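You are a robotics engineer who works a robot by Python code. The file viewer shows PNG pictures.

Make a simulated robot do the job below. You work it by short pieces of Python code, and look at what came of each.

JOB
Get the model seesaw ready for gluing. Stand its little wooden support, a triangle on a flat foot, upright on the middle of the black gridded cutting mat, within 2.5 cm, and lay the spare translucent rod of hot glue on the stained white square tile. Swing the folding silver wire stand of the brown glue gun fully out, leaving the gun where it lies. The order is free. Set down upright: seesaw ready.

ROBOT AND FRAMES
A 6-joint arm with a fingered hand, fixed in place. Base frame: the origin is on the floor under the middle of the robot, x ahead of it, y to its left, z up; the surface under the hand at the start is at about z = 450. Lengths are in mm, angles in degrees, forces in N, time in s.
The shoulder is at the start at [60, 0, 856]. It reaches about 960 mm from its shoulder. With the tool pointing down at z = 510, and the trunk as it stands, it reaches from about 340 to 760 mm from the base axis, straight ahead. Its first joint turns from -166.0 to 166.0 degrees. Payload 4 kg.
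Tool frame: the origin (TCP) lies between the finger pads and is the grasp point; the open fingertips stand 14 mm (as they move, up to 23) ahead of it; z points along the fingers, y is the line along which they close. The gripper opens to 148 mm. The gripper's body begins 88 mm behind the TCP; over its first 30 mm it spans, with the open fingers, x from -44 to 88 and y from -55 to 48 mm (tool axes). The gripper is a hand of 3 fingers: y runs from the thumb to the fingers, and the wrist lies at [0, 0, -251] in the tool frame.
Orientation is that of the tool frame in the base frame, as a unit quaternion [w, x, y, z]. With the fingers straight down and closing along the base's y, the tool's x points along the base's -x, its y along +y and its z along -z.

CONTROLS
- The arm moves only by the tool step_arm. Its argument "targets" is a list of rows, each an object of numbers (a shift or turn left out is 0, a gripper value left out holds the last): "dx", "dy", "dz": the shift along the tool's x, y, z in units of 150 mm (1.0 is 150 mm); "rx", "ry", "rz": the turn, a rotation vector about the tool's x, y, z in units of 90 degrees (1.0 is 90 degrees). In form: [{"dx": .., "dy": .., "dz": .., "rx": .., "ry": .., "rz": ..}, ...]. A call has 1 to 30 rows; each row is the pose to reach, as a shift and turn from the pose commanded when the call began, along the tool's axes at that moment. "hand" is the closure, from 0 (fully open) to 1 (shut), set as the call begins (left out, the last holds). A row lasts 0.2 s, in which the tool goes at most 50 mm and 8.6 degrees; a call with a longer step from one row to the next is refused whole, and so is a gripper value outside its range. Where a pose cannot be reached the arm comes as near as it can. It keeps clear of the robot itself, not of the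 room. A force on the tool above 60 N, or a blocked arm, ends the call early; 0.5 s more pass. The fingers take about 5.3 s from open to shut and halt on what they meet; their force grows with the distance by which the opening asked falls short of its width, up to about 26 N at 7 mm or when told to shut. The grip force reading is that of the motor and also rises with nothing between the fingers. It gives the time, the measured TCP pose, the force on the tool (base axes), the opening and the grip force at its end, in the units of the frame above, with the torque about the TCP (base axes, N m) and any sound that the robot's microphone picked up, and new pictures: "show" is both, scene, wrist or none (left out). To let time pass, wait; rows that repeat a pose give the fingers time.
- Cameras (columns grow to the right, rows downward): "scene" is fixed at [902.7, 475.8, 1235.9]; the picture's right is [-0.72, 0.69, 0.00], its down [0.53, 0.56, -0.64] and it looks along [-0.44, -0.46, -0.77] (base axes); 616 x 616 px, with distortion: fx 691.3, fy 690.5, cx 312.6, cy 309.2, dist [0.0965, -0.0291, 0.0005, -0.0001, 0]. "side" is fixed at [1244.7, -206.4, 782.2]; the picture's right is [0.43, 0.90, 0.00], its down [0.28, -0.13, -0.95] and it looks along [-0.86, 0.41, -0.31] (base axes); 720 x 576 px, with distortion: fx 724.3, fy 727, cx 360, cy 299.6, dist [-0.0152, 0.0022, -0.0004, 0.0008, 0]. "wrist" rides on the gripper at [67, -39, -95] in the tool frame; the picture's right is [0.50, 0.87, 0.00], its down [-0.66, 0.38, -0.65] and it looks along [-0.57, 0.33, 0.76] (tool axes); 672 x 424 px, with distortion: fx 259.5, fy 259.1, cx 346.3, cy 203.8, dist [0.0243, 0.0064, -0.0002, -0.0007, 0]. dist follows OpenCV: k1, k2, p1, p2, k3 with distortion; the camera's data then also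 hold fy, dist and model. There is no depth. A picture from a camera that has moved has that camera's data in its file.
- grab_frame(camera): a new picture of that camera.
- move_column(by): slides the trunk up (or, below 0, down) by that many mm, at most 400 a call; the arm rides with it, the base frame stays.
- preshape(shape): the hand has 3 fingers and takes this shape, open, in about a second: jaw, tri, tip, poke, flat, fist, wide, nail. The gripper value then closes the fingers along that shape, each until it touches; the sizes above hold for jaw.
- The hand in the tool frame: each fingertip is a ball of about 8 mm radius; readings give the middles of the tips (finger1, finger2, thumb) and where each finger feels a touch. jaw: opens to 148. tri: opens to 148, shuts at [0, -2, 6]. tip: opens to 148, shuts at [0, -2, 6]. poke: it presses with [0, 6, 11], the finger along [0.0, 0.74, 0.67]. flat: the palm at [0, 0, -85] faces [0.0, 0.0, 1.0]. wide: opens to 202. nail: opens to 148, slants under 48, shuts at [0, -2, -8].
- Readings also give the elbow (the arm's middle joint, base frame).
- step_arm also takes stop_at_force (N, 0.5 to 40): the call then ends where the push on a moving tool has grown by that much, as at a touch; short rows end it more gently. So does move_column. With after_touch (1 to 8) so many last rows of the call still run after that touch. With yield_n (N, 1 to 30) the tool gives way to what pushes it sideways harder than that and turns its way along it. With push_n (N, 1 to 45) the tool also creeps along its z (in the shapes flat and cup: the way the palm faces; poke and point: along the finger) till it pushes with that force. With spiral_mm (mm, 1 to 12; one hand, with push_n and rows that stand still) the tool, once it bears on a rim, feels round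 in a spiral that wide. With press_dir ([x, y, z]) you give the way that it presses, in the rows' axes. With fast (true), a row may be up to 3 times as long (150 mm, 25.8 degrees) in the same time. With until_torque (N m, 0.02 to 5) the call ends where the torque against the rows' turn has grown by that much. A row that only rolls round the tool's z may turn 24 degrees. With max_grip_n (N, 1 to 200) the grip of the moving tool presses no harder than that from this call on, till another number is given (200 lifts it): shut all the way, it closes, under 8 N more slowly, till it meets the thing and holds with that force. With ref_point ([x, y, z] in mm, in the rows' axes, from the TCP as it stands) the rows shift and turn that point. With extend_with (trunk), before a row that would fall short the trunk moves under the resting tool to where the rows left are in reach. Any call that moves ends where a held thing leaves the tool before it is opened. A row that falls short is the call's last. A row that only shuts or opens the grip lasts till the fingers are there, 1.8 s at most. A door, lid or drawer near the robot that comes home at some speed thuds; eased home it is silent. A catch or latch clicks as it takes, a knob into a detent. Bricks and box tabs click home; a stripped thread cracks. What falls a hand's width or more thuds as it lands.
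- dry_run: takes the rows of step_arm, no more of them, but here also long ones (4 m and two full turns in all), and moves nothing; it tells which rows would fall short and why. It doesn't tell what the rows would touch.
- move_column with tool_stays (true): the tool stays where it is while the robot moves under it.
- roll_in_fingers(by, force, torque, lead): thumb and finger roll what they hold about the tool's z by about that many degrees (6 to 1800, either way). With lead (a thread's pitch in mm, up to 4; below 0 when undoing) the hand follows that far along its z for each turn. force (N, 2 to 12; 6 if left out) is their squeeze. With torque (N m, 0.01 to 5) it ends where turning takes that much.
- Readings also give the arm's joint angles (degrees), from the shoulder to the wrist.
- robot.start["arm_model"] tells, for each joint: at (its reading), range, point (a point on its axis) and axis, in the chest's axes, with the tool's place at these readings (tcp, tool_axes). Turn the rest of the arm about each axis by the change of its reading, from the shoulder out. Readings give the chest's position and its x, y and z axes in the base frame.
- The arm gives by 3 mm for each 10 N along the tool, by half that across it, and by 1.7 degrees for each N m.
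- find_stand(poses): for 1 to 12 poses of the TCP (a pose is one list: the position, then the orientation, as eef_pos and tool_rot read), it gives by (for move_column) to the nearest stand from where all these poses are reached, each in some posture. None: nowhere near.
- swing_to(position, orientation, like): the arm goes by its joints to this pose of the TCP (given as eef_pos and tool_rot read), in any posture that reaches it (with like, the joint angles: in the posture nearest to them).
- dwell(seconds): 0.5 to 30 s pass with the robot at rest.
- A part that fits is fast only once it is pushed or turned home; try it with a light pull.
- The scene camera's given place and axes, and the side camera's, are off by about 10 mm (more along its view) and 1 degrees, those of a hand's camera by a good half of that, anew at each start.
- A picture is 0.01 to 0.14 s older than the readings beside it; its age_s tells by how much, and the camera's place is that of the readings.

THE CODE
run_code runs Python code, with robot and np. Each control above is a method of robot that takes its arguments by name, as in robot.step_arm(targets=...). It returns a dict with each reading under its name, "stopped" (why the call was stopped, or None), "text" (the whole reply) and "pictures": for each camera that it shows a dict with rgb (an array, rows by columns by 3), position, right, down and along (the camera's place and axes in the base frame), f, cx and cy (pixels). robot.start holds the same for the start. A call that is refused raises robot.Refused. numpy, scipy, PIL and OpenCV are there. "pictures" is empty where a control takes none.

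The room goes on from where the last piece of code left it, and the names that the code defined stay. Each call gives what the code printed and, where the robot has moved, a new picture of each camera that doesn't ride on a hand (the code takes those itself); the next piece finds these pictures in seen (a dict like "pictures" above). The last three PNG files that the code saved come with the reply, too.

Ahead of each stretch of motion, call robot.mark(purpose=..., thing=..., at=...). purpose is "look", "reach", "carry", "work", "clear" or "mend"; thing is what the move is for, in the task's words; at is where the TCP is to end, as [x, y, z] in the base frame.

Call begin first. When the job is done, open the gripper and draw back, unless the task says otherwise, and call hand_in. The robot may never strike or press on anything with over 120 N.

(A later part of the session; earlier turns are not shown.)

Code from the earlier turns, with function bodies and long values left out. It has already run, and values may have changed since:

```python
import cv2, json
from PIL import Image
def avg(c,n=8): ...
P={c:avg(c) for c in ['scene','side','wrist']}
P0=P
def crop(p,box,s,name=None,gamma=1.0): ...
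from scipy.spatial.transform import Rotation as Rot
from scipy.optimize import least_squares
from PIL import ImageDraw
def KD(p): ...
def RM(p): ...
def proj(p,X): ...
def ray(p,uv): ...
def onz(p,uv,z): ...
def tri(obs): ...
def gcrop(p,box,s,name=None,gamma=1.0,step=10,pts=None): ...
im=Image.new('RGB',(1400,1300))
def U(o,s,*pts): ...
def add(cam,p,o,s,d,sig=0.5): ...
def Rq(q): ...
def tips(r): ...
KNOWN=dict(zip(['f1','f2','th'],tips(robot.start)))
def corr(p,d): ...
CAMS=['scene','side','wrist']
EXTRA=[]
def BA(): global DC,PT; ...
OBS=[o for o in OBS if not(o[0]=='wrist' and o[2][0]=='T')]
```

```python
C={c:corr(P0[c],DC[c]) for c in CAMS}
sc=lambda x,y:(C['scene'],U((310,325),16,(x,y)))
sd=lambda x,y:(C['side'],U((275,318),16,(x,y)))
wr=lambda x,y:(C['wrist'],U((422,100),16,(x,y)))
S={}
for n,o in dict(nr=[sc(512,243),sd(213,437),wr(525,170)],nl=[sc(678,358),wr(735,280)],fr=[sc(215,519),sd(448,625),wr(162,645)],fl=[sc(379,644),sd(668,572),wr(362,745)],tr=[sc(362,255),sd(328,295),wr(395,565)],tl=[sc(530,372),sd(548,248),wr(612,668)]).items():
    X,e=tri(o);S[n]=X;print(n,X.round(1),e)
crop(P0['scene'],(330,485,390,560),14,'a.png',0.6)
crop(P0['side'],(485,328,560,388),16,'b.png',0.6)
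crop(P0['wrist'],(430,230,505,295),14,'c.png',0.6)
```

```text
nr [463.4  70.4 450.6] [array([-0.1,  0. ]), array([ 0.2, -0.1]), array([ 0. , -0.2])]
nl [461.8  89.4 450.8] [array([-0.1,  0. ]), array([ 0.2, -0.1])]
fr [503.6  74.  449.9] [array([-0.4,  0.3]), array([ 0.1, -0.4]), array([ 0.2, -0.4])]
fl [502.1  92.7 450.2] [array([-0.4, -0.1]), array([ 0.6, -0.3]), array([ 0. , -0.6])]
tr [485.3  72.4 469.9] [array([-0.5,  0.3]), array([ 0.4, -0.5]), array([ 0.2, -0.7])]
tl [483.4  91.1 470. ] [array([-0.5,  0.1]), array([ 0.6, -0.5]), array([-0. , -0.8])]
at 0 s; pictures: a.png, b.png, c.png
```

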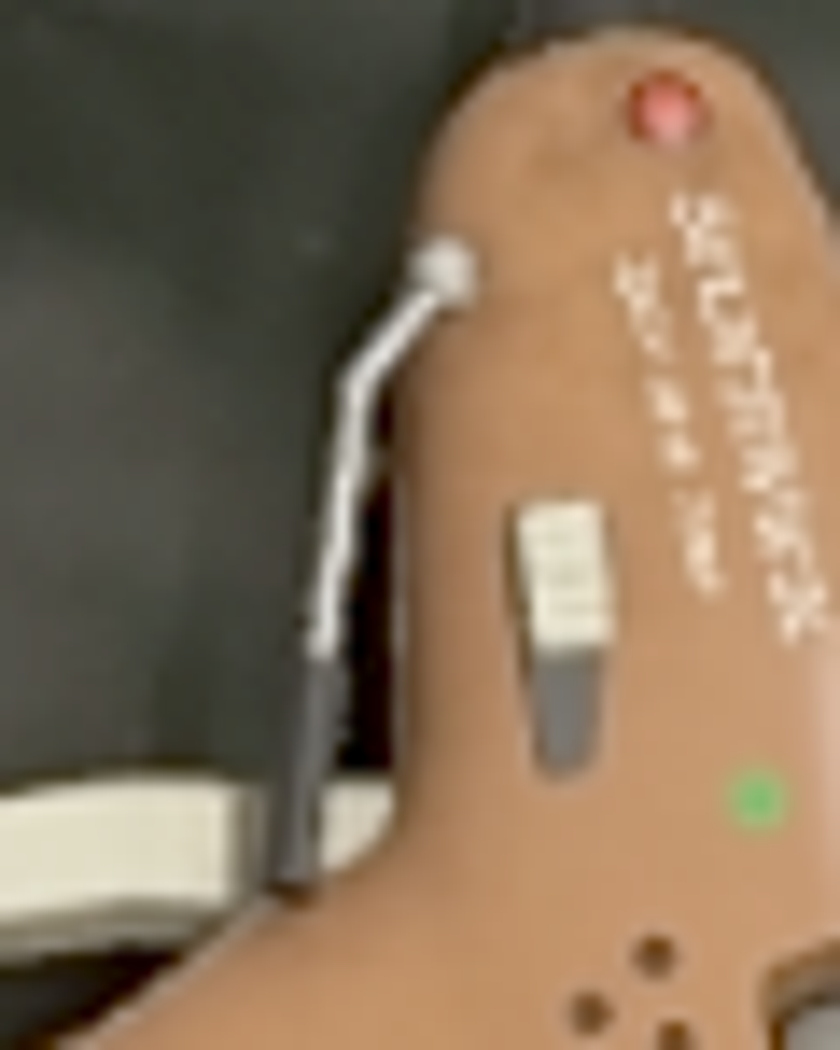

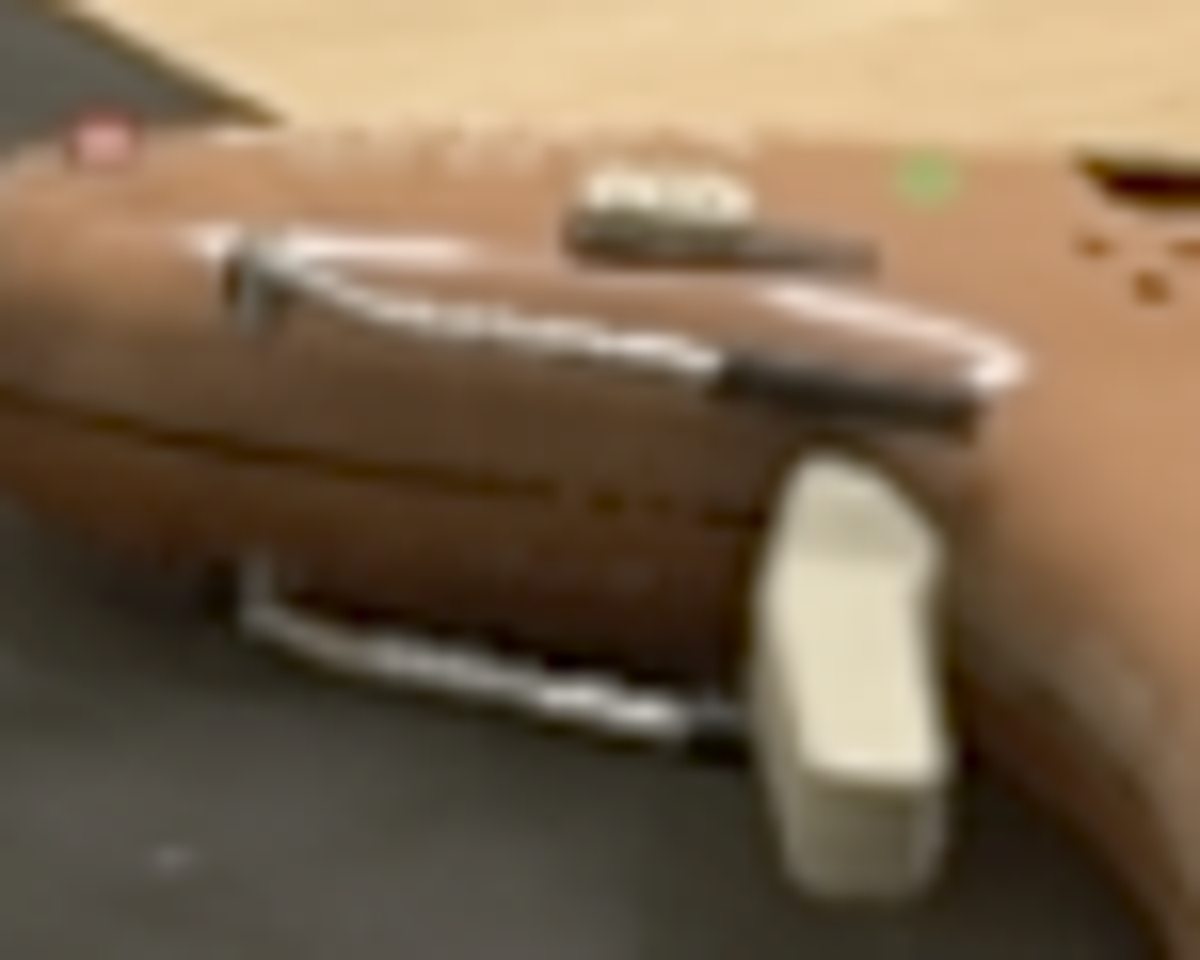

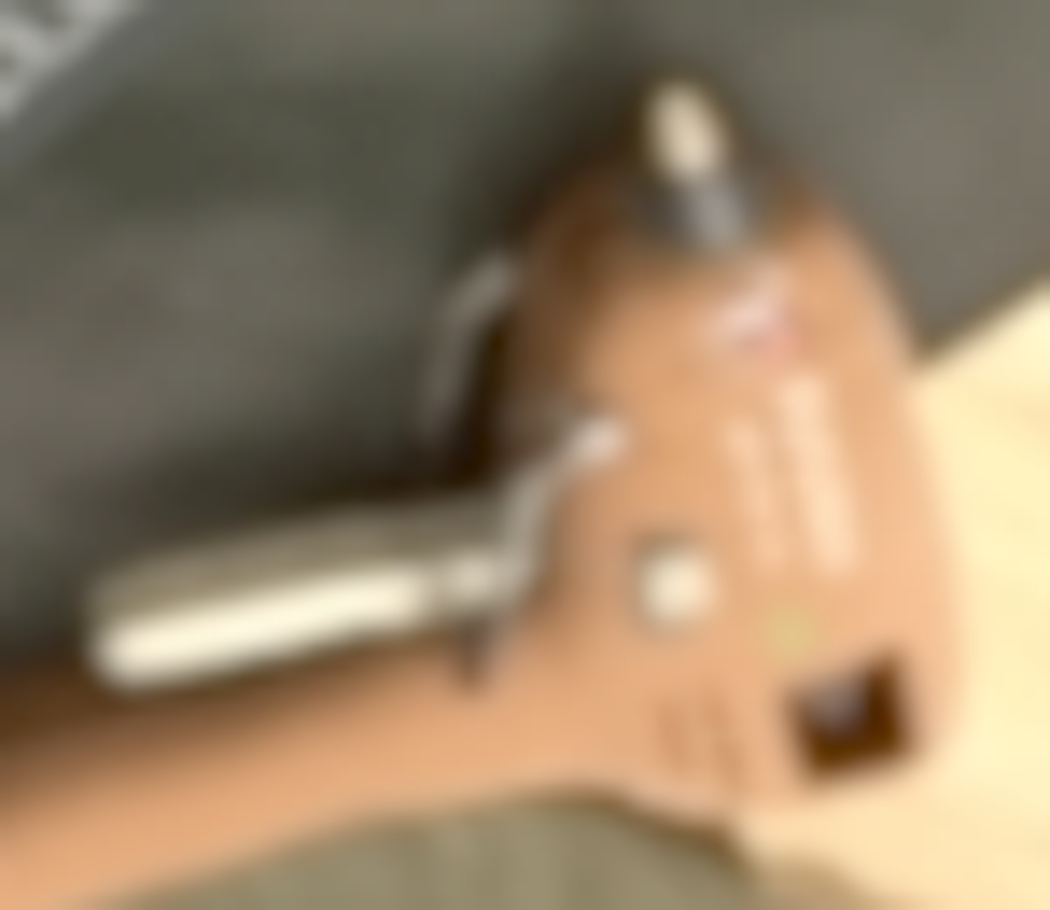

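```python
sc=lambda x,y:(C['scene'],U((330,485),14,(x,y)))
sd=lambda x,y:(C['side'],U((485,328),16,(x,y)))
wr=lambda x,y:(C['wrist'],U((430,230),14,(x,y)))
G={}
for n,o in dict(piv=[sc(446,270),sd(255,250),wr(600,438)],bend=[sc(355,388),sd(390,312),wr(528,492)],slv=[sc(322,657),sd(718,370)],end=[sc(293,885),sd(975,413),wr(468,680)],sw=[sc(563,575),sd(665,192),wr(673,585)]).items():
    X,e=tri(o);G[n]=X;print(n,X.round(1),e)
print('low piv',tri([sd(258,612),wr(503,268)]))
print('trig tip',tri([(C['scene'],U((260,440),5,(260,545))),sd(870,778),wr(100,660)]))
def ortho(p,x0,x1,y0,y1,z,s,gamma=.6):
    # image right = -y ... draw with x up, y left
    xs=np.arange(x1,x0,-1/s); ys=np.arange(y1,y0,-1/s)
    Y,X=np.meshgrid(ys,xs); W=np.c_[X.ravel(),Y.ravel(),np.full(X.size,z)]
    Xc=(W-p['position'])@RM(p).T; a=Xc[:,0]/Xc[:,2]; b=Xc[:,1]/Xc[:,2]; r2=a*a+b*b; k1,k2,p1,p2,_=p['dist']
    f=1+k1*r2+k2*r2*r2; u=(a*f+2*p1*a*b+p2*(r2+2*a*a))*p['f']+p['cx']; v=(b*f+p1*(r2+2*b*b)+2*p2*a*b)*p['fy']+p['cy']
    im=cv2.remap((255*(p['rgb']/255.)**gamma).astype(np.uint8),u.reshape(X.shape).astype('f4'),v.reshape(X.shape).astype('f4'),cv2.INTER_CUBIC)
    im=Image.fromarray(im); d=ImageDraw.Draw(im)
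    for x in range(int(x0/10+1)*10,int(x1),10):
        d.text((2,(x1-x)*s-4),str(x),fill=(0,255,255))
        for y in range(int(np.floor(y0/10)+1)*10,int(y1),10):
            d.point([((y1-y)*s+i,(x1-x)*s+j) for i in(0,1) for j in (0,1)],fill=(0,255,255))
    for y in range(int(np.floor(y0/10)+1)*10,int(y1),10): d.text(((y1-y)*s-8,2),str(y),fill=(0,255,255))
    return im
ortho(C['scene'],560,770,200,380,477,5).save('a.png')
```

```text
piv [627.5 265.6 478.6] [array([-0.7, -0.2]), array([ 0.6, -0.3]), array([ 0.3, -0.4])]
bend [640.  267.5 478. ] [array([-0.6,  0. ]), array([ 0.3, -0.3]), array([ 0.3, -0.3])]
slv [657.1 281.7 477.4] [array([-0. ,  0.4]), array([-0.3, -0.2])]
end [672.3 292.  477.9] [array([-0.9,  0.1]), array([ 0.1, -0.1]), array([ 0.6, -0.1])]
sw [640.5 290.5 483. ] [array([-0.8, -0.2]), array([0.3, 0. ]), array([ 0.5, -0.1])]
low piv (array([630.46413559, 264.9537808 , 452.05837891]), [array([ 0. , -0.1]), array([-0., -0.])])
trig tip (array([701.57095368, 260.82411824, 468.82699472]), [array([-1.2, -0.1]), array([ 0.3, -0.1]), array([ 0.7, -0.3])])
at 0 s; pictures: a.png
```

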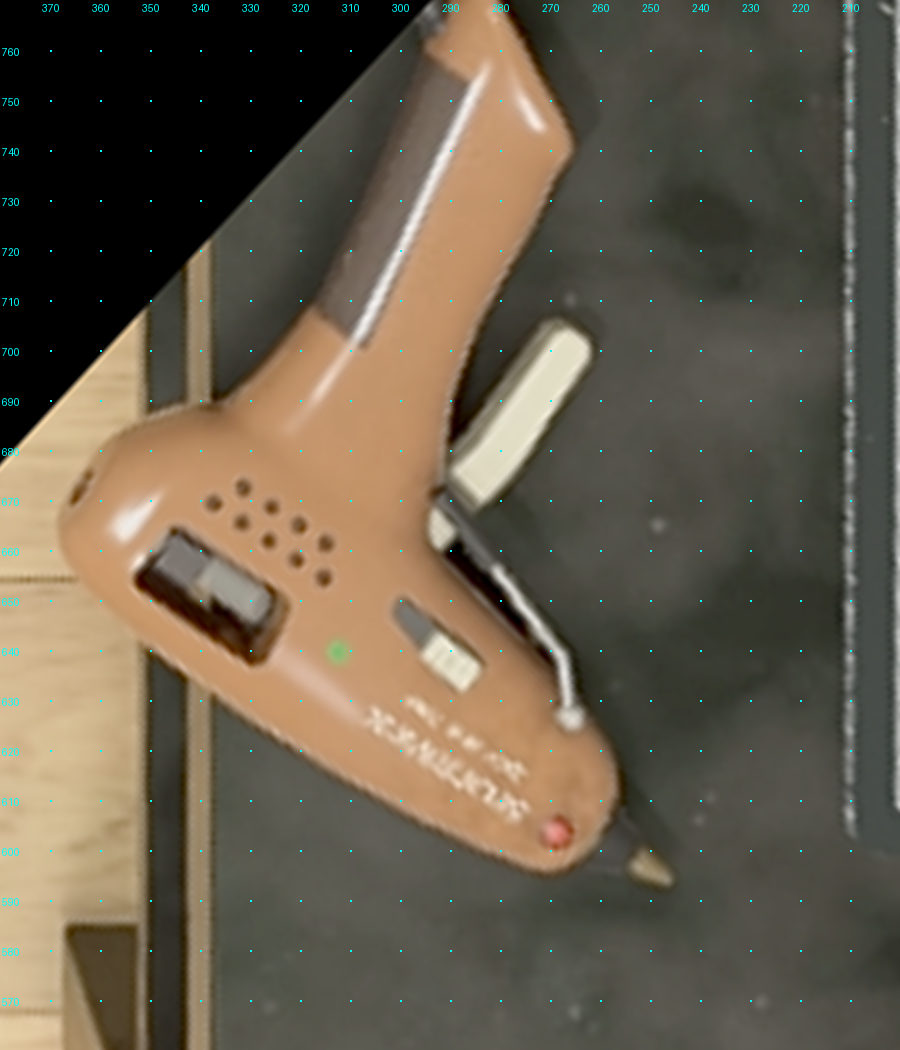

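```python
LAST=robot.start
def Rdown(ydeg):
    a=np.radians(ydeg); y=np.array([np.cos(a),np.sin(a),0]); z=np.array([0,0,-1.]); return np.c_[np.cross(y,z),y,z]
def cur(): return np.array(LAST['eef_pos'],float),Rq(LAST['tool_rot'])
def torows(poses):
    p0,R0=cur(); rows=[]
    for p,R in poses:
        d=R0.T@(np.array(p)-p0)/150; r=np.degrees(Rot.from_matrix(R0.T@R).as_rotvec())/90
        rows.append(dict(zip(['dx','dy','dz','rx','ry','rz'],map(float,np.r_[d,r]))))
    return rows
def bez(ctrl,t):
    c=[np.array(x,float) for x in ctrl]
    while len(c)>1: c=[a*(1-t)+b*t for a,b in zip(c[:-1],c[1:])]
    return c[0]
def path(p1,R1=None,via=(),vmax=38,wmax=7.5,nmin=2):
    p0,R0=cur(); R1=R0 if R1 is None else R1
    ts=np.linspace(0,1,200); pts=np.array([bez([p0,*via,p1],t) for t in ts])
    L=np.r_[0,np.cumsum(np.linalg.norm(np.diff(pts,axis=0),axis=1))]+ts*1e-6
    rv=Rot.from_matrix(R0.T@R1).as_rotvec(); ang=np.degrees(np.linalg.norm(rv))
    n=int(min(30,max(nmin,np.ceil(1.5*L[-1]/vmax),np.ceil(1.5*ang/wmax))))
    out=[]
    for i in range(1,n+1):
        u=i/n; s=3*u*u-2*u**3
        out.append((np.array([np.interp(s*L[-1],L,pts[:,k]) for k in range(3)]),R0@Rot.from_rotvec(rv*s).as_matrix()))
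    return out
def go(poses,**k):
    global LAST
    LAST=robot.step_arm(targets=torows(poses),**k); print(LAST['text']); return LAST
def hold(n,**k):
    global LAST
    LAST=robot.step_arm(targets=[{'dx':0.0}]*n,**k); print(LAST['text']); return LAST
def quat(R):
    q=Rot.from_matrix(R).as_quat(); return [q[3],q[0],q[1],q[2]]
rodc=(PT['R1']+PT['R2'])/2; tilec=np.mean([PT['T%d'%i] for i in (1,2,3,4)],0); matc=np.mean([PT[n] for n in 'ABCD'],0)
print(rodc,tilec,matc)
print(robot.dry_run(targets=torows([([400,-57,500],Rdown(115)),([400,-57,450],Rdown(115)),([396,204,500],Rdown(90)),([396,204,455],Rdown(90)),([483,81,500],Rdown(5)),([483,81,465],Rdown(5)),([699,50,468],Rdown(5)),([660,283,485],Rdown(-55))]))['text'])
ortho(C['scene'],320,480,125,285,454,5,1).save('a.png')
```

```text
[400.32904817 -57.17186438 452.17336822] [396.44530297 204.25569005 453.8667597 ] [699.27737392  50.15566573 451.45876033]
every row is in reach
fingertips at the last pose, as now bent (base frame): [[742.0, 290.0, 481.0], [626.0, 209.0, 481.0], [614.0, 350.0, 480.0]]
at 0 s; pictures: scene, side, a.png
```

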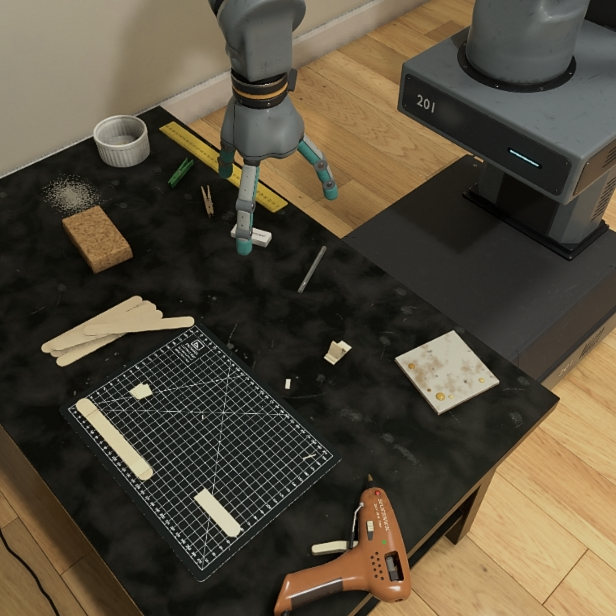

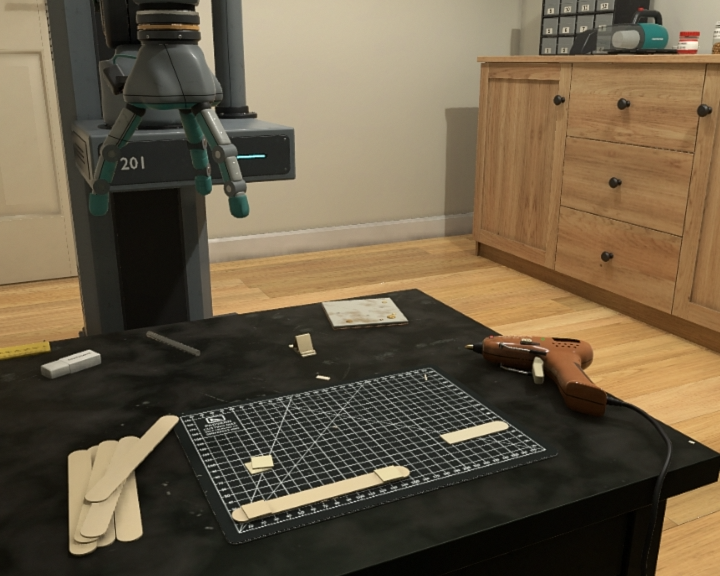

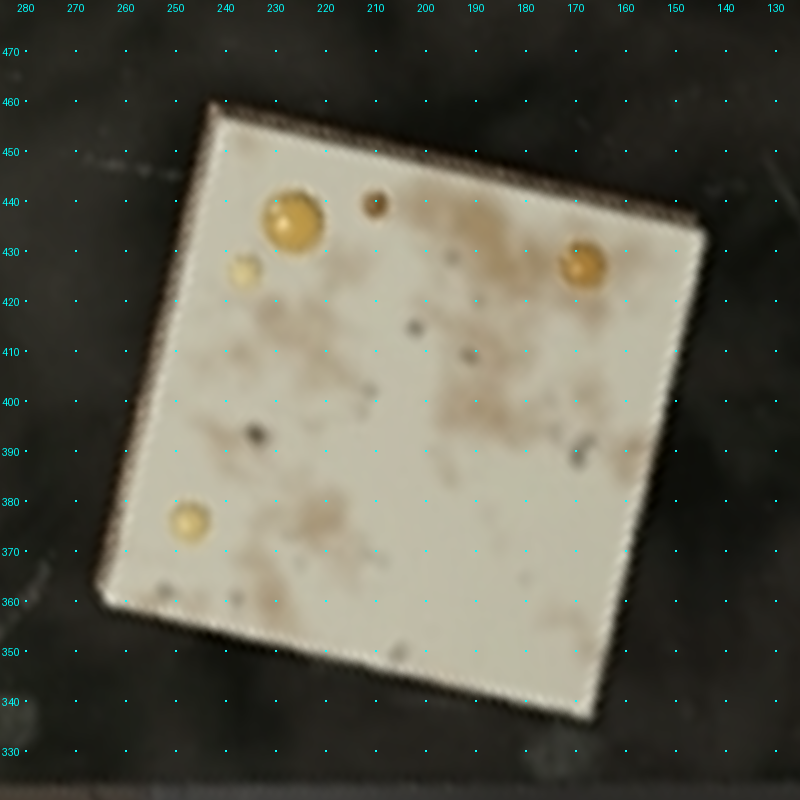

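```python
robot.mark(purpose='reach',thing='spare translucent rod of hot glue',at=[399,-54,452])
LAST=robot.preshape(shape='nail'); print(LAST['text'])
Rr=Rdown(114.8)
p=rodc+3*Rr[:,1]; p[2]=490
r=go(path(p,Rr,via=[[p[0],p[1],580]],nmin=20),hand=0.8)
W1=avg('wrist',4); S1=avg('scene',4); D1=avg('side',4); L1=LAST
gcrop(W1,(200,60,500,360),4,'a.png',0.7,20,pts=proj(corr(W1,DC['wrist']),[PT['R1'],PT['R2'],rodc,*tips(LAST)]))
gcrop(D1,(120,260,230,370),9,'b.png',0.7,20,pts=proj(corr(D1,DC['side']),[PT['R1'],PT['R2'],rodc,*tips(LAST)]))
gcrop(S1,(260,190,370,300),9,'c.png',0.7,20,pts=proj(corr(S1,DC['scene']),[PT['R1'],PT['R2'],rodc,*tips(LAST)]))
```

```text
clock: 0.9
eef_pos: [488.3, -50.6, 647.0]
tool_rot: [-0.002, 0.0, 1.0, 0.0]
ft_force: [-0.3, 0.1, -0.4]
moment: [0.0, 0.04, -0.01]
grip_width: 148.0
grasp_force: 0.0
shape: nail
fingertips: [[71.5, 41.0, 6.1], [-70.6, 42.0, 6.4], [0.2, -82.8, 5.6]]
joint angles: [6.7, 34.6, 0.0, 117.8, -8.2, 32.1, -104.8]
elbow: [311.1, -32.5, 1158.8]
trunk travel left (down, up): [-287.0, 303.0]
chest position: [-0.1, 1.0, 856.3]
chest axes: [[1.0, 0.0, -0.0005], [0.0, 1.0, -0.0003], [0.0005, 0.0003, 1.0]]
clock: 5.3
eef_pos: [400.2, -54.3, 489.8]
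tool_rot: [0.001, -0.212, 0.977, -0.001]
ft_force: [-1.2, -0.4, -0.4]
moment: [0.0, 0.02, -0.03]
grip_width: 30.7
grasp_force: 0.0
shape: nail
fingertips: [[19.8, 11.7, -8.2], [-20.6, 10.9, -7.6], [0.4, -23.9, -8.0]]
joint angles: [9.1, 54.2, 0.0, 131.9, 1.4, -7.0, -121.5]
elbow: [397.4, -55.1, 1056.9]
joints allow a turn about the tool's z of: [300.0, -50.0]
trunk travel left (down, up): [-287.0, 303.0]
chest position: [-0.0, 1.0, 856.3]
chest axes: [[1.0, 0.0, -0.0006], [0.0, 1.0, -0.0002], [0.0006, 0.0002, 1.0]]
at 5 s; pictures: scene, side, a.png, b.png, c.png
```

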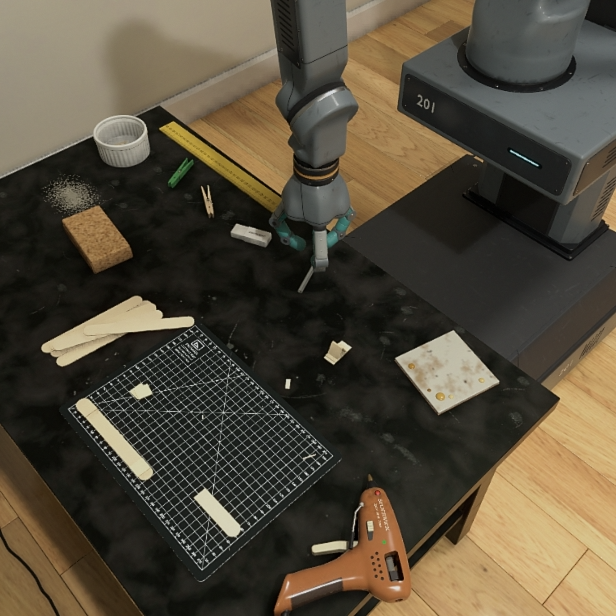

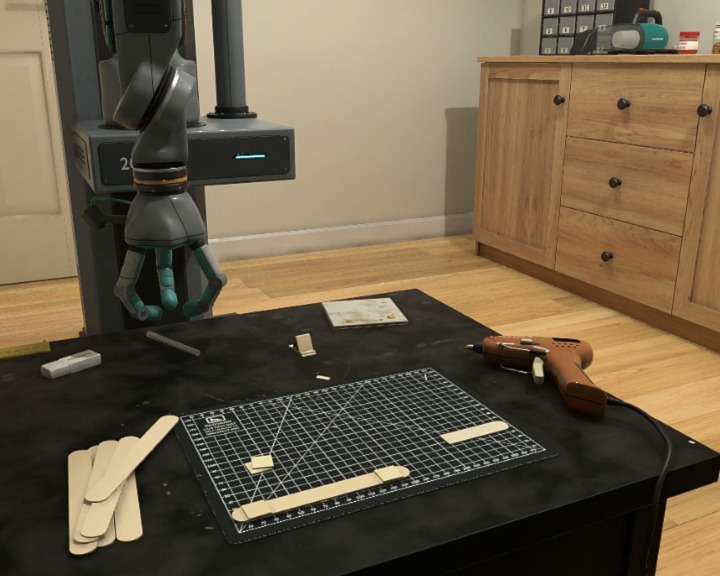

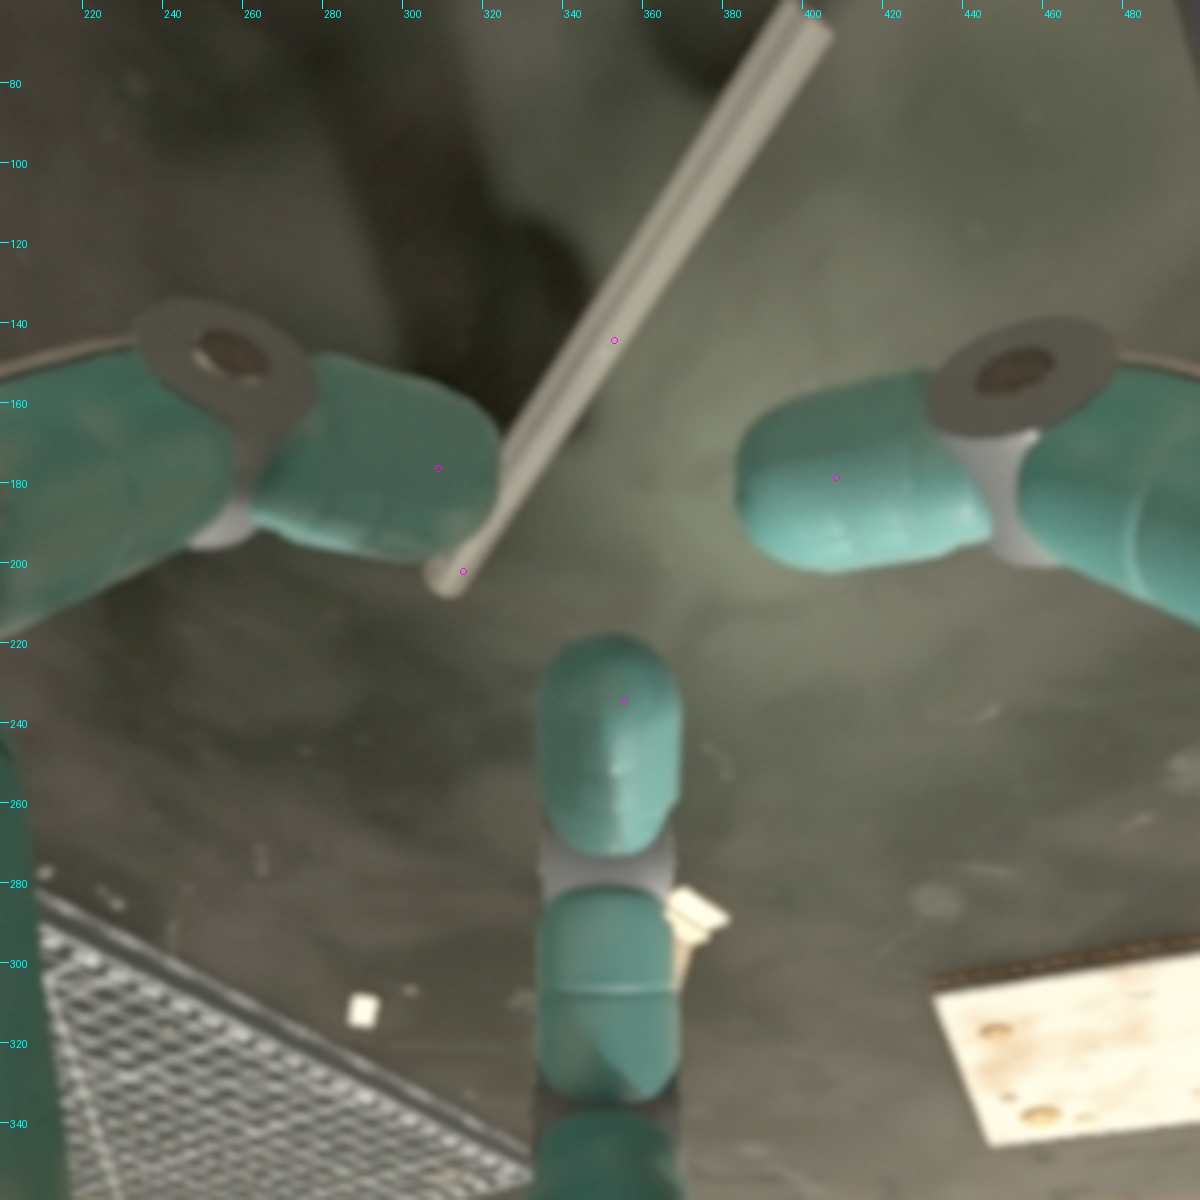

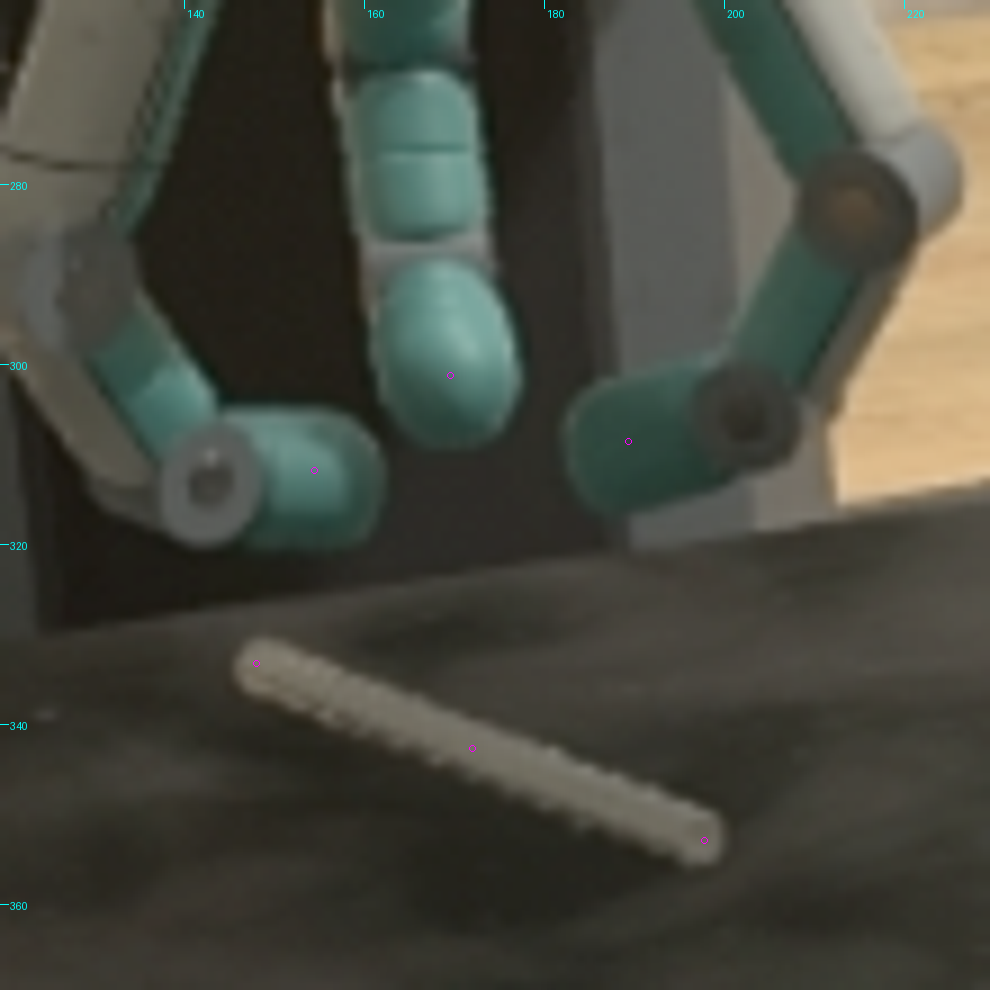

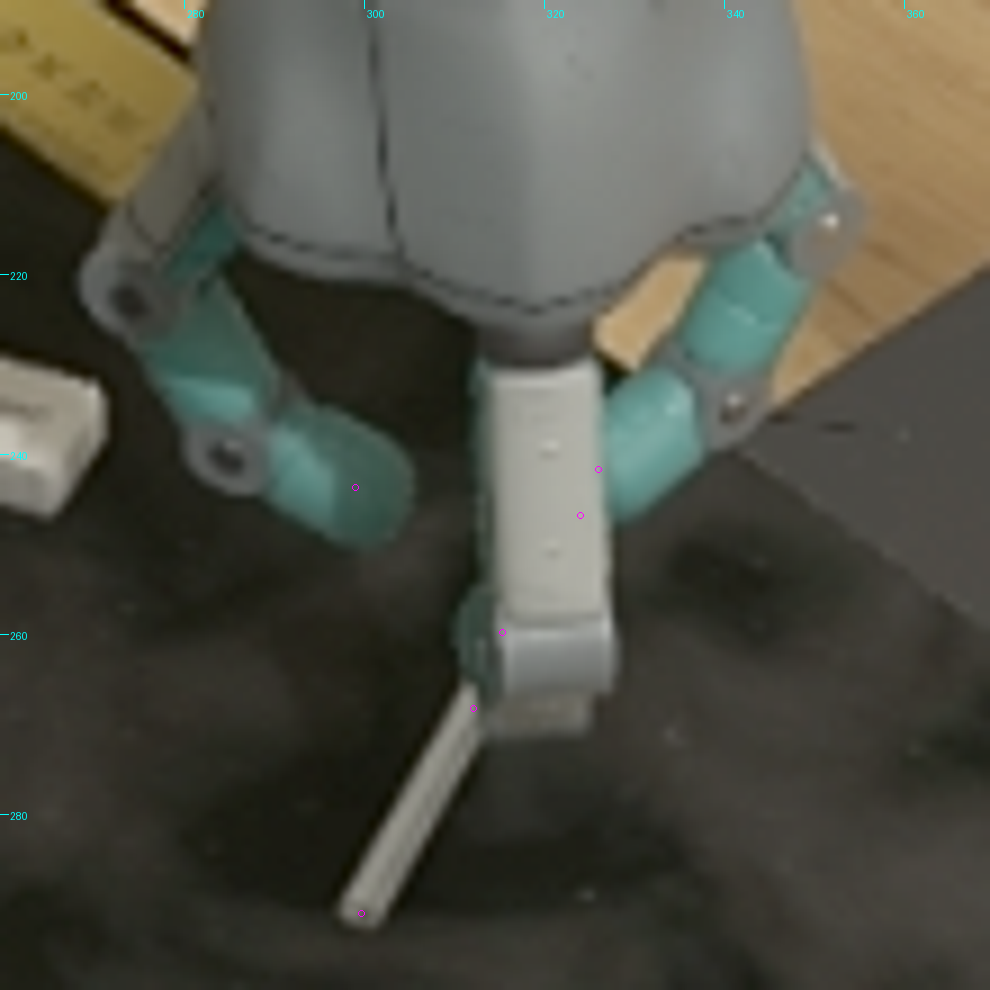

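```python
KNOWN.update(dict(zip(['f1b','f2b','thb'],tips(L1))))
add('wrist',W1,(200,60),4,dict(R1=(808,17),R2=(447,577),T4=(991,1146),T1=(932,994),chip=(364,1010),A=(36,922)),0.7)
add('wrist',W1,(200,60),4,dict(f2b=(610,706),f1b=(824,480),thb=(412,470)),2.0)
add('side',D1,(120,260),9,dict(thb=(317,477),f1b=(452,381),f2b=(630,444)),0.8)
add('scene',S1,(260,190),9,dict(thb=(356,487)),0.8)
s=BA()
for n in ['R1','R2','A','C','T1','T3','TC','led']: print(n,PT[n].round(1))
rodc=(PT['R1']+PT['R2'])/2; d=PT['R2']-PT['R1']; print(rodc,np.degrees(np.arctan2(d[1],d[0])))
p,R=cur(); print(R.T@(rodc-p))
```

```text
cost 9986.893374208197 155
scene [-8.310e+00  3.201e+01  7.562e+01 -2.500e+00  5.000e-02 -1.630e+00]
side [-39.85 -22.57  23.16   1.21  -2.63   0.8 ]
wrist [  2.25  -5.24 -24.49   1.23   1.29  -3.04]
res scene A [11.5 -0.1]
res scene B [5.4 0.9]
res scene C [0.3 4.6]
res scene D [-3.3 -1.6]
res scene chip [ 1.5 -0.6]
res scene spl [ 2.6 -0.4]
res scene s1 [-1.5  0.5]
res side A [10.  -9.1]
res side B [-0.6  1.2]
res side C [-3.6  2.3]
res side D [-2.1 -0.6]
res side chip [-1.1  1.6]
res wrist A [14.6  7.5]
res wrist B [-6.9 -0.4]
res wrist C [ 2. -5.]
res wrist D [7.5 1.9]
res wrist chip [-6.1  2.6]
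res wrist spl [-4.4  0. ]
res wrist s1 [ 2.8 -0.5]
res scene T1 [-25.3   8.5]
res scene T2 [-1.2 -1.4]
res scene T3 [-1.3 -1.6]
res scene T4 [ 6.4 -2.7]
res side T1 [6.5 3.7]
res side T2 [ 2. -3.]
res side T3 [ 2.  -2.9]
res side T4 [ 5.7 -8.5]
res side TC [-0.2  1. ]
res wrist R2 [-12.5  11.3]
res scene R1 [ 6.3 -1.4]
res scene R2 [ 3.1 -0.7]
res side R1 [-9.7  4.5]
res side R2 [-5.7  3.4]
res scene th [-7.8 -5.6]
res scene f2 [-3.3 -5.4]
res scene f1 [-0.8 -9.5]
res side th [-0.4  2.9]
res side f1 [0.5 1.9]
res side f2 [8.3 7.5]
res wrist R1 [0.9 6.8]
res wrist R2 [7.8 4.7]
res wrist T4 [-18.6 -23.9]
res wrist T1 [39.8  2.3]
res wrist chip [9.7 2.8]
res wrist A [-41.  -24.4]
res wrist f2b [-0.7  3.4]
res wrist f1b [-16.1  14.6]
res wrist thb [ 7.3 19.9]
res side thb [-4.   3.9]
res side f1b [-4.4  2.8]
res side f2b [-2.7  4.4]
R1 [342.6 -80.3 447.2]
R2 [441.2 -39.  454.4]
A [579.5 -78.5 463.8]
C [789.5 175.4 466.2]
T1 [403.  150.4 476.4]
T3 [482.2 227.1 476. ]
TC [358.1 313.1 463.8]
led [614.9 250.4 496.4]
[391.89252522 -59.62919504 450.76923389] 22.721250098115988
[ 9.82885071 -1.3138923  39.0190023 ]
at 5 s; pictures: none, as the robot has not moved
```

```python
OBS=[o for o in OBS if not(o[1] is W1 and o[2] in('T1','T4','A','chip'))]
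s=BA()
for n in ['R1','R2','A','B','T1','T2','T3','T4','chip','TC','led']: print(n,PT[n].round(1),((proj(corr(W1,DC['wrist']),PT[n])[0]-(200,60)+.5)*4).round())
rodc=(PT['R1']+PT['R2'])/2; d=PT['R2']-PT['R1']; print(rodc,np.degrees(np.arctan2(d[1],d[0])))
p,R=cur(); print(R.T@(rodc-p))
gcrop(W1,(0,0,672,424),2,'a.png',0.7,50,pts=proj(corr(W1,DC['wrist']),[PT[n] for n in PT if n not in('f1','f2','th')]))
```

```text
cost 23.668223595422027 147
scene [-1.12 -2.77 12.86 -0.14  0.16  0.7 ]
side [ 1.11  4.31  5.77 -0.16 -0.07  0.07]
wrist [-1.15  3.18  2.8   0.26  0.53  0.44]
res wrist s2 [-0.9  0.4]
R1 [358.  -77.7 454.5] [808.  16.]
R2 [446.3 -36.5 453. ] [449. 578.]
A [598.1 -89.8 452.5] [-333.  746.]
B [597.8 190.7 452.6] [ 546. 1185.]
T1 [336.9 165.7 455.1] [1406.  928.]
T2 [359.9 262.7 455.2] [1377. 1106.]
T3 [457.  240.  455.1] [1007. 1150.]
T4 [434.1 142.9 455.1] [ 950. 1001.]
chip [567.4  72.3 450.8] [ 370. 1017.]
TC [320.1 329.7 449.9] [1564. 1141.]
led [602.7 267.1 478.9] [ 660. 1337.]
[402.16176915 -57.06315617 453.78252591] 25.010175315690343
[-0.58495872 -3.24203294 36.02622733]
at 5 s; pictures: a.png
```

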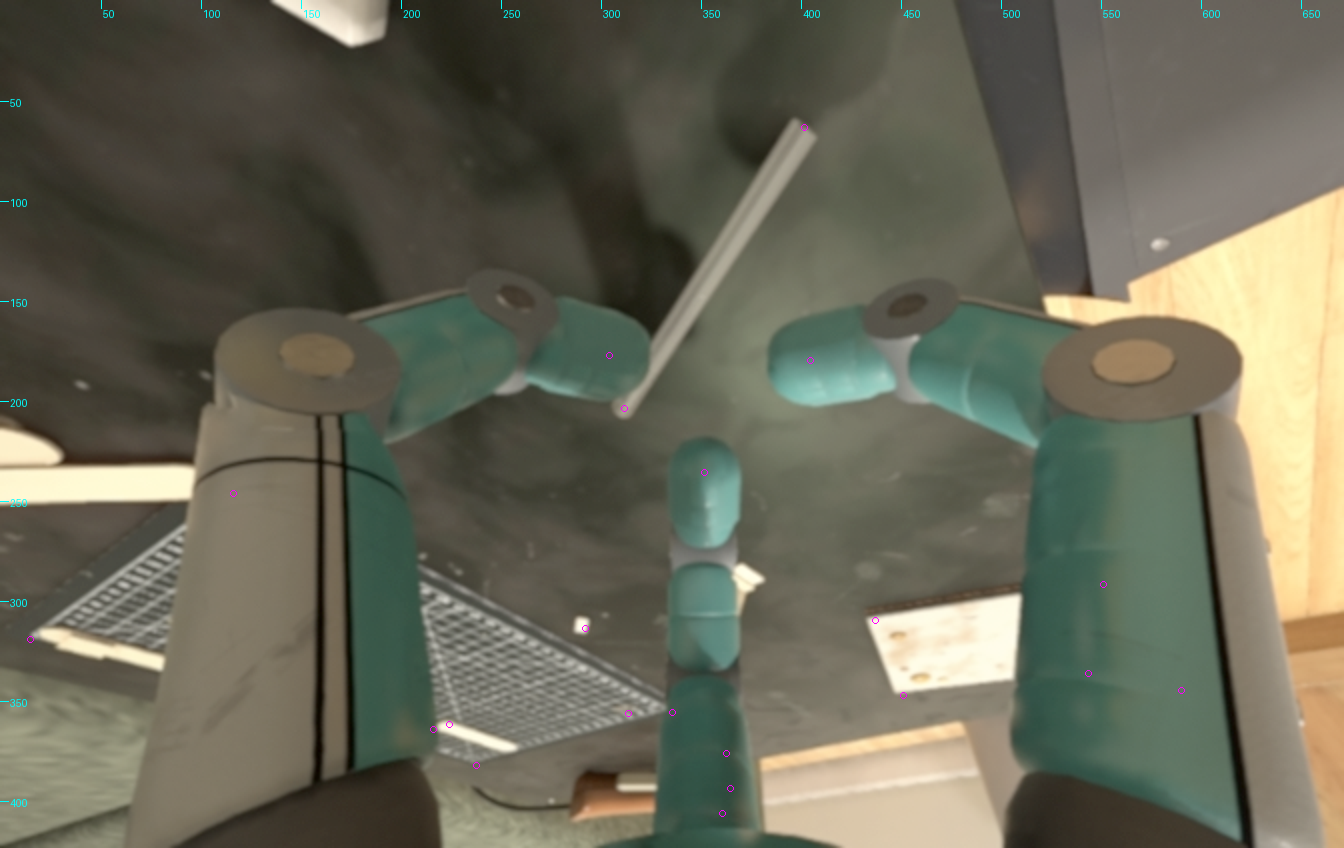

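```python
add('wrist',W1,(200,60),4,dict(T3=(991,1146),T4=(932,994),chip=(364,1010)),0.7)
add('wrist',W1,(0,0),2,dict(D=(27,636)),1.0)
EXTRA.append(lambda pt:[(pt['R1'][2]-pt['R2'][2])/.3,(np.linalg.norm(pt['R1']-pt['R2'])-100)/.7,(np.linalg.norm(pt['T1']-pt['T3'])+np.linalg.norm(pt['T2']-pt['T4'])-2*141.4)/1.0])
s=BA()
for n in ['R1','R2','A','B','T1','T2','T3','T4','chip','TC','led']: print(n,PT[n].round(1),((proj(corr(W1,DC['wrist']),PT[n])[0]-(200,60)+.5)*4).round())
rodc=(PT['R1']+PT['R2'])/2; d=PT['R2']-PT['R1']; print(rodc,np.degrees(np.arctan2(d[1],d[0])))
p,R=cur(); print(R.T@(rodc-p))
print(R.T@(W1['position']-p), RM(W1)@R)
R0=Rq(robot.start['tool_rot']); print(R0.T@(P0['wrist']['position']-robot.start['eef_pos']), RM(P0['wrist'])@R0)
```

```text
cost 43.64115202901254 158
scene [ 3.22 -1.49 12.44 -0.18  0.45  0.62]
side [ 1.83  1.31  3.81  0.02 -0.07  0.22]
wrist [-1.27  3.14  1.57  0.47  0.46  0.74]
res scene B [0.9 0.1]
res wrist B [-0.7  1. ]
res wrist C [-0.5 -1. ]
res wrist s2 [-1.2  0.2]
res wrist T4 [1.3 1. ]
R1 [357.8 -77.8 453.4] [809.  14.]
R2 [447.3 -36.1 453.3] [446. 578.]
A [599.4 -89.5 453.4] [-335.  743.]
B [598.4 191.6 453.4] [ 542. 1181.]
T1 [338.2 165.9 455.1] [1391.  928.]
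T2 [361.2 262.8 455.2] [1362. 1104.]
T3 [458.6 240.1 455.1] [ 995. 1146.]
T4 [436.  142.7 455.1] [937. 998.]
chip [568.2  72.7 451.1] [ 367. 1012.]
TC [322.  329.8 450.5] [1546. 1141.]
led [603.5 267.9 479.7] [ 655. 1333.]
[402.57974192 -56.91247076 453.33696215] 24.978661445286953
[-1.02711233 -3.27707415 36.4725531 ]
[ 66.11844018 -40.0411433  -94.00632272] [[ 0.49860271  0.8668177  -0.00473394]
 [-0.65738287  0.37456258 -0.65387356]
 [-0.56501603  0.32913514  0.75658902]]
[ 67.59246501 -38.8        -96.16500753] [[ 5.01043701e-01  8.65421964e-01 -1.85306148e-04]
 [-6.54301297e-01  3.78673360e-01 -6.54596287e-01]
 [-5.66431833e-01  3.28102592e-01  7.55978616e-01]]
at 5 s; pictures: none, as the robot has not moved
```

```python
Rr=Rdown(115)
p=rodc+4.3*Rr[:,1]; p[2]=455
robot.mark(purpose='reach',thing='spare translucent rod of hot glue',at=[float(p[0]),float(p[1]),450])
r=go(path(p,Rr,nmin=5))
r=hold(8,push_n=3)
W2=avg('wrist',3)
gcrop(W2,(230,90,480,300),4,'a.png',0.7,20,pts=proj(corr(W2,DC['wrist']),[PT['R1'],PT['R2'],rodc,*tips(LAST)]))
D2=avg('side',3)
gcrop(D2,(120,290,230,380),9,'b.png',0.7,20)
```

```text
clock: 6.8
eef_pos: [400.8, -52.4, 455.6]
tool_rot: [0.0, -0.216, 0.976, -0.001]
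ft_force: [0.0, -0.3, -0.2]
moment: [0.0, 0.02, 0.03]
grip_width: 30.7
grasp_force: 0.1
shape: nail
fingertips: [[19.8, 11.9, -8.0], [-20.6, 10.9, -7.6], [0.4, -23.9, -8.0]]
joint angles: [8.9, 60.0, 0.0, 129.4, 2.6, -10.7, -121.1]
elbow: [414.6, -54.0, 1020.5]
joints allow a turn about the tool's z of: [290.0, -50.0]
trunk travel left (down, up): [-287.0, 303.0]
chest position: [-0.0, 1.0, 856.3]
chest axes: [[1.0, 0.0, -0.0006], [0.0, 1.0, -0.0002], [0.0006, 0.0002, 1.0]]
clock: 8.5
eef_pos: [400.7, -53.2, 449.9]
tool_rot: [0.0, -0.216, 0.976, -0.001]
ft_force: [-0.7, -1.0, 3.1]
mean force: [-0.12, -0.14, 0.09]
moment: [-0.03, 0.01, 0.0]
grip_width: 30.8
grasp_force: 0.1
shape: nail
fingertips: [[19.6, 11.9, -9.1], [-20.5, 11.3, -8.8], [0.4, -23.9, -8.0]]
touch: [[18.0, 9.0, -1.1], [-16.4, 10.1, -1.5], [0.0, -22.9, -1.7]]
joint angles: [8.9, 60.9, 0.0, 129.0, 2.8, -11.3, -120.9]
elbow: [412.8, -60.0, 1013.4]
joints allow a turn about the tool's z of: [290.0, -50.0]
trunk travel left (down, up): [-287.0, 303.0]
chest position: [-0.1, 1.0, 856.4]
chest axes: [[1.0, 0.0, -0.0005], [0.0, 1.0, -0.0002], [0.0005, 0.0002, 1.0]]
at 9 s; pictures: scene, side, a.png, b.png
```

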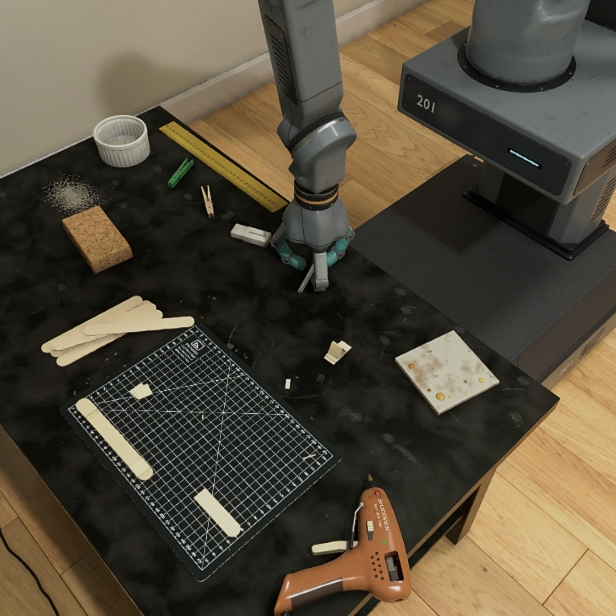

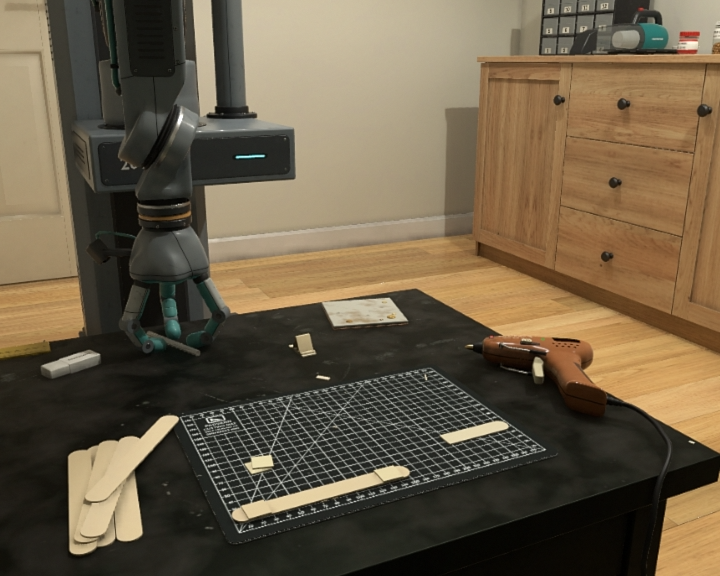

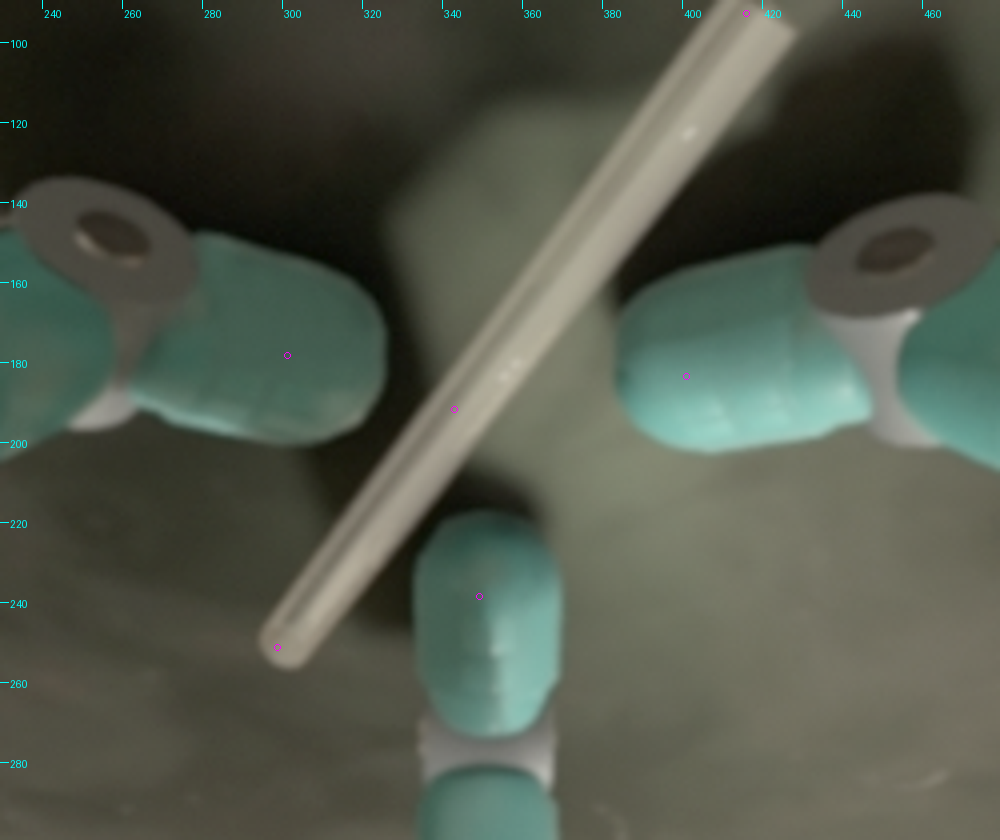

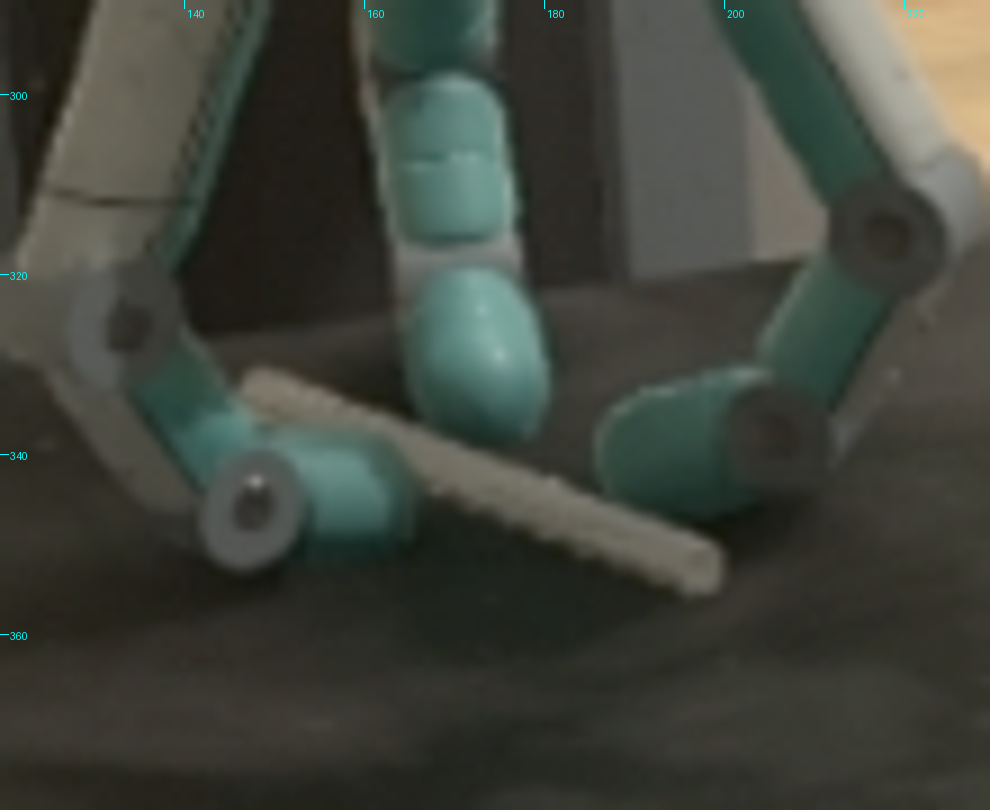

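```python
r=hold(6,hand=1.0,max_grip_n=5,push_n=3)
def look(wbox=(230,70,480,300),sbox=None,cbox=None):
    global W,D,Sx
    W=avg('wrist',3); gcrop(W,wbox,4,'a.png',0.7,20)
    p,_=cur()
    D=avg('side',3); u,v=proj(corr(D,DC['side']),p)[0].astype(int)
    gcrop(D,sbox or (u-60,v-50,u+60,v+40),9,'b.png',0.7,20)
    Sx=avg('scene',3); u,v=proj(corr(Sx,DC['scene']),p)[0].astype(int)
    gcrop(Sx,cbox or (u-60,v-55,u+60,v+55),8,'c.png',0.7,20)
look()
```

```text
clock: 11.3
eef_pos: [400.9, -52.9, 450.0]
tool_rot: [0.0, -0.221, 0.975, 0.0]
ft_force: [-1.0, 0.3, 2.4]
mean force: [-0.45, 0.51, 2.71]
moment: [-0.04, 0.02, -0.01]
grip_width: 6.3
grasp_force: 4.3
shape: nail
fingertips: [[7.3, 4.0, -8.3], [-6.8, 3.8, -8.1], [0.5, -14.0, -8.6]]
touch: [[3.6, 1.2, -4.1], [-3.6, 2.7, -4.1], [0.4, -8.0, -4.9]]
joint angles: [8.8, 60.8, 0.0, 128.9, 2.9, -11.3, -121.5]
elbow: [415.3, -54.7, 1015.9]
joints allow a turn about the tool's z of: [290.0, -50.0]
trunk travel left (down, up): [-287.0, 303.0]
chest position: [-0.1, 1.0, 856.3]
chest axes: [[1.0, 0.0, -0.0005], [0.0, 1.0, -0.0003], [0.0005, 0.0003, 1.0]]
at 11 s; pictures: scene, side, a.png, b.png, c.png
```

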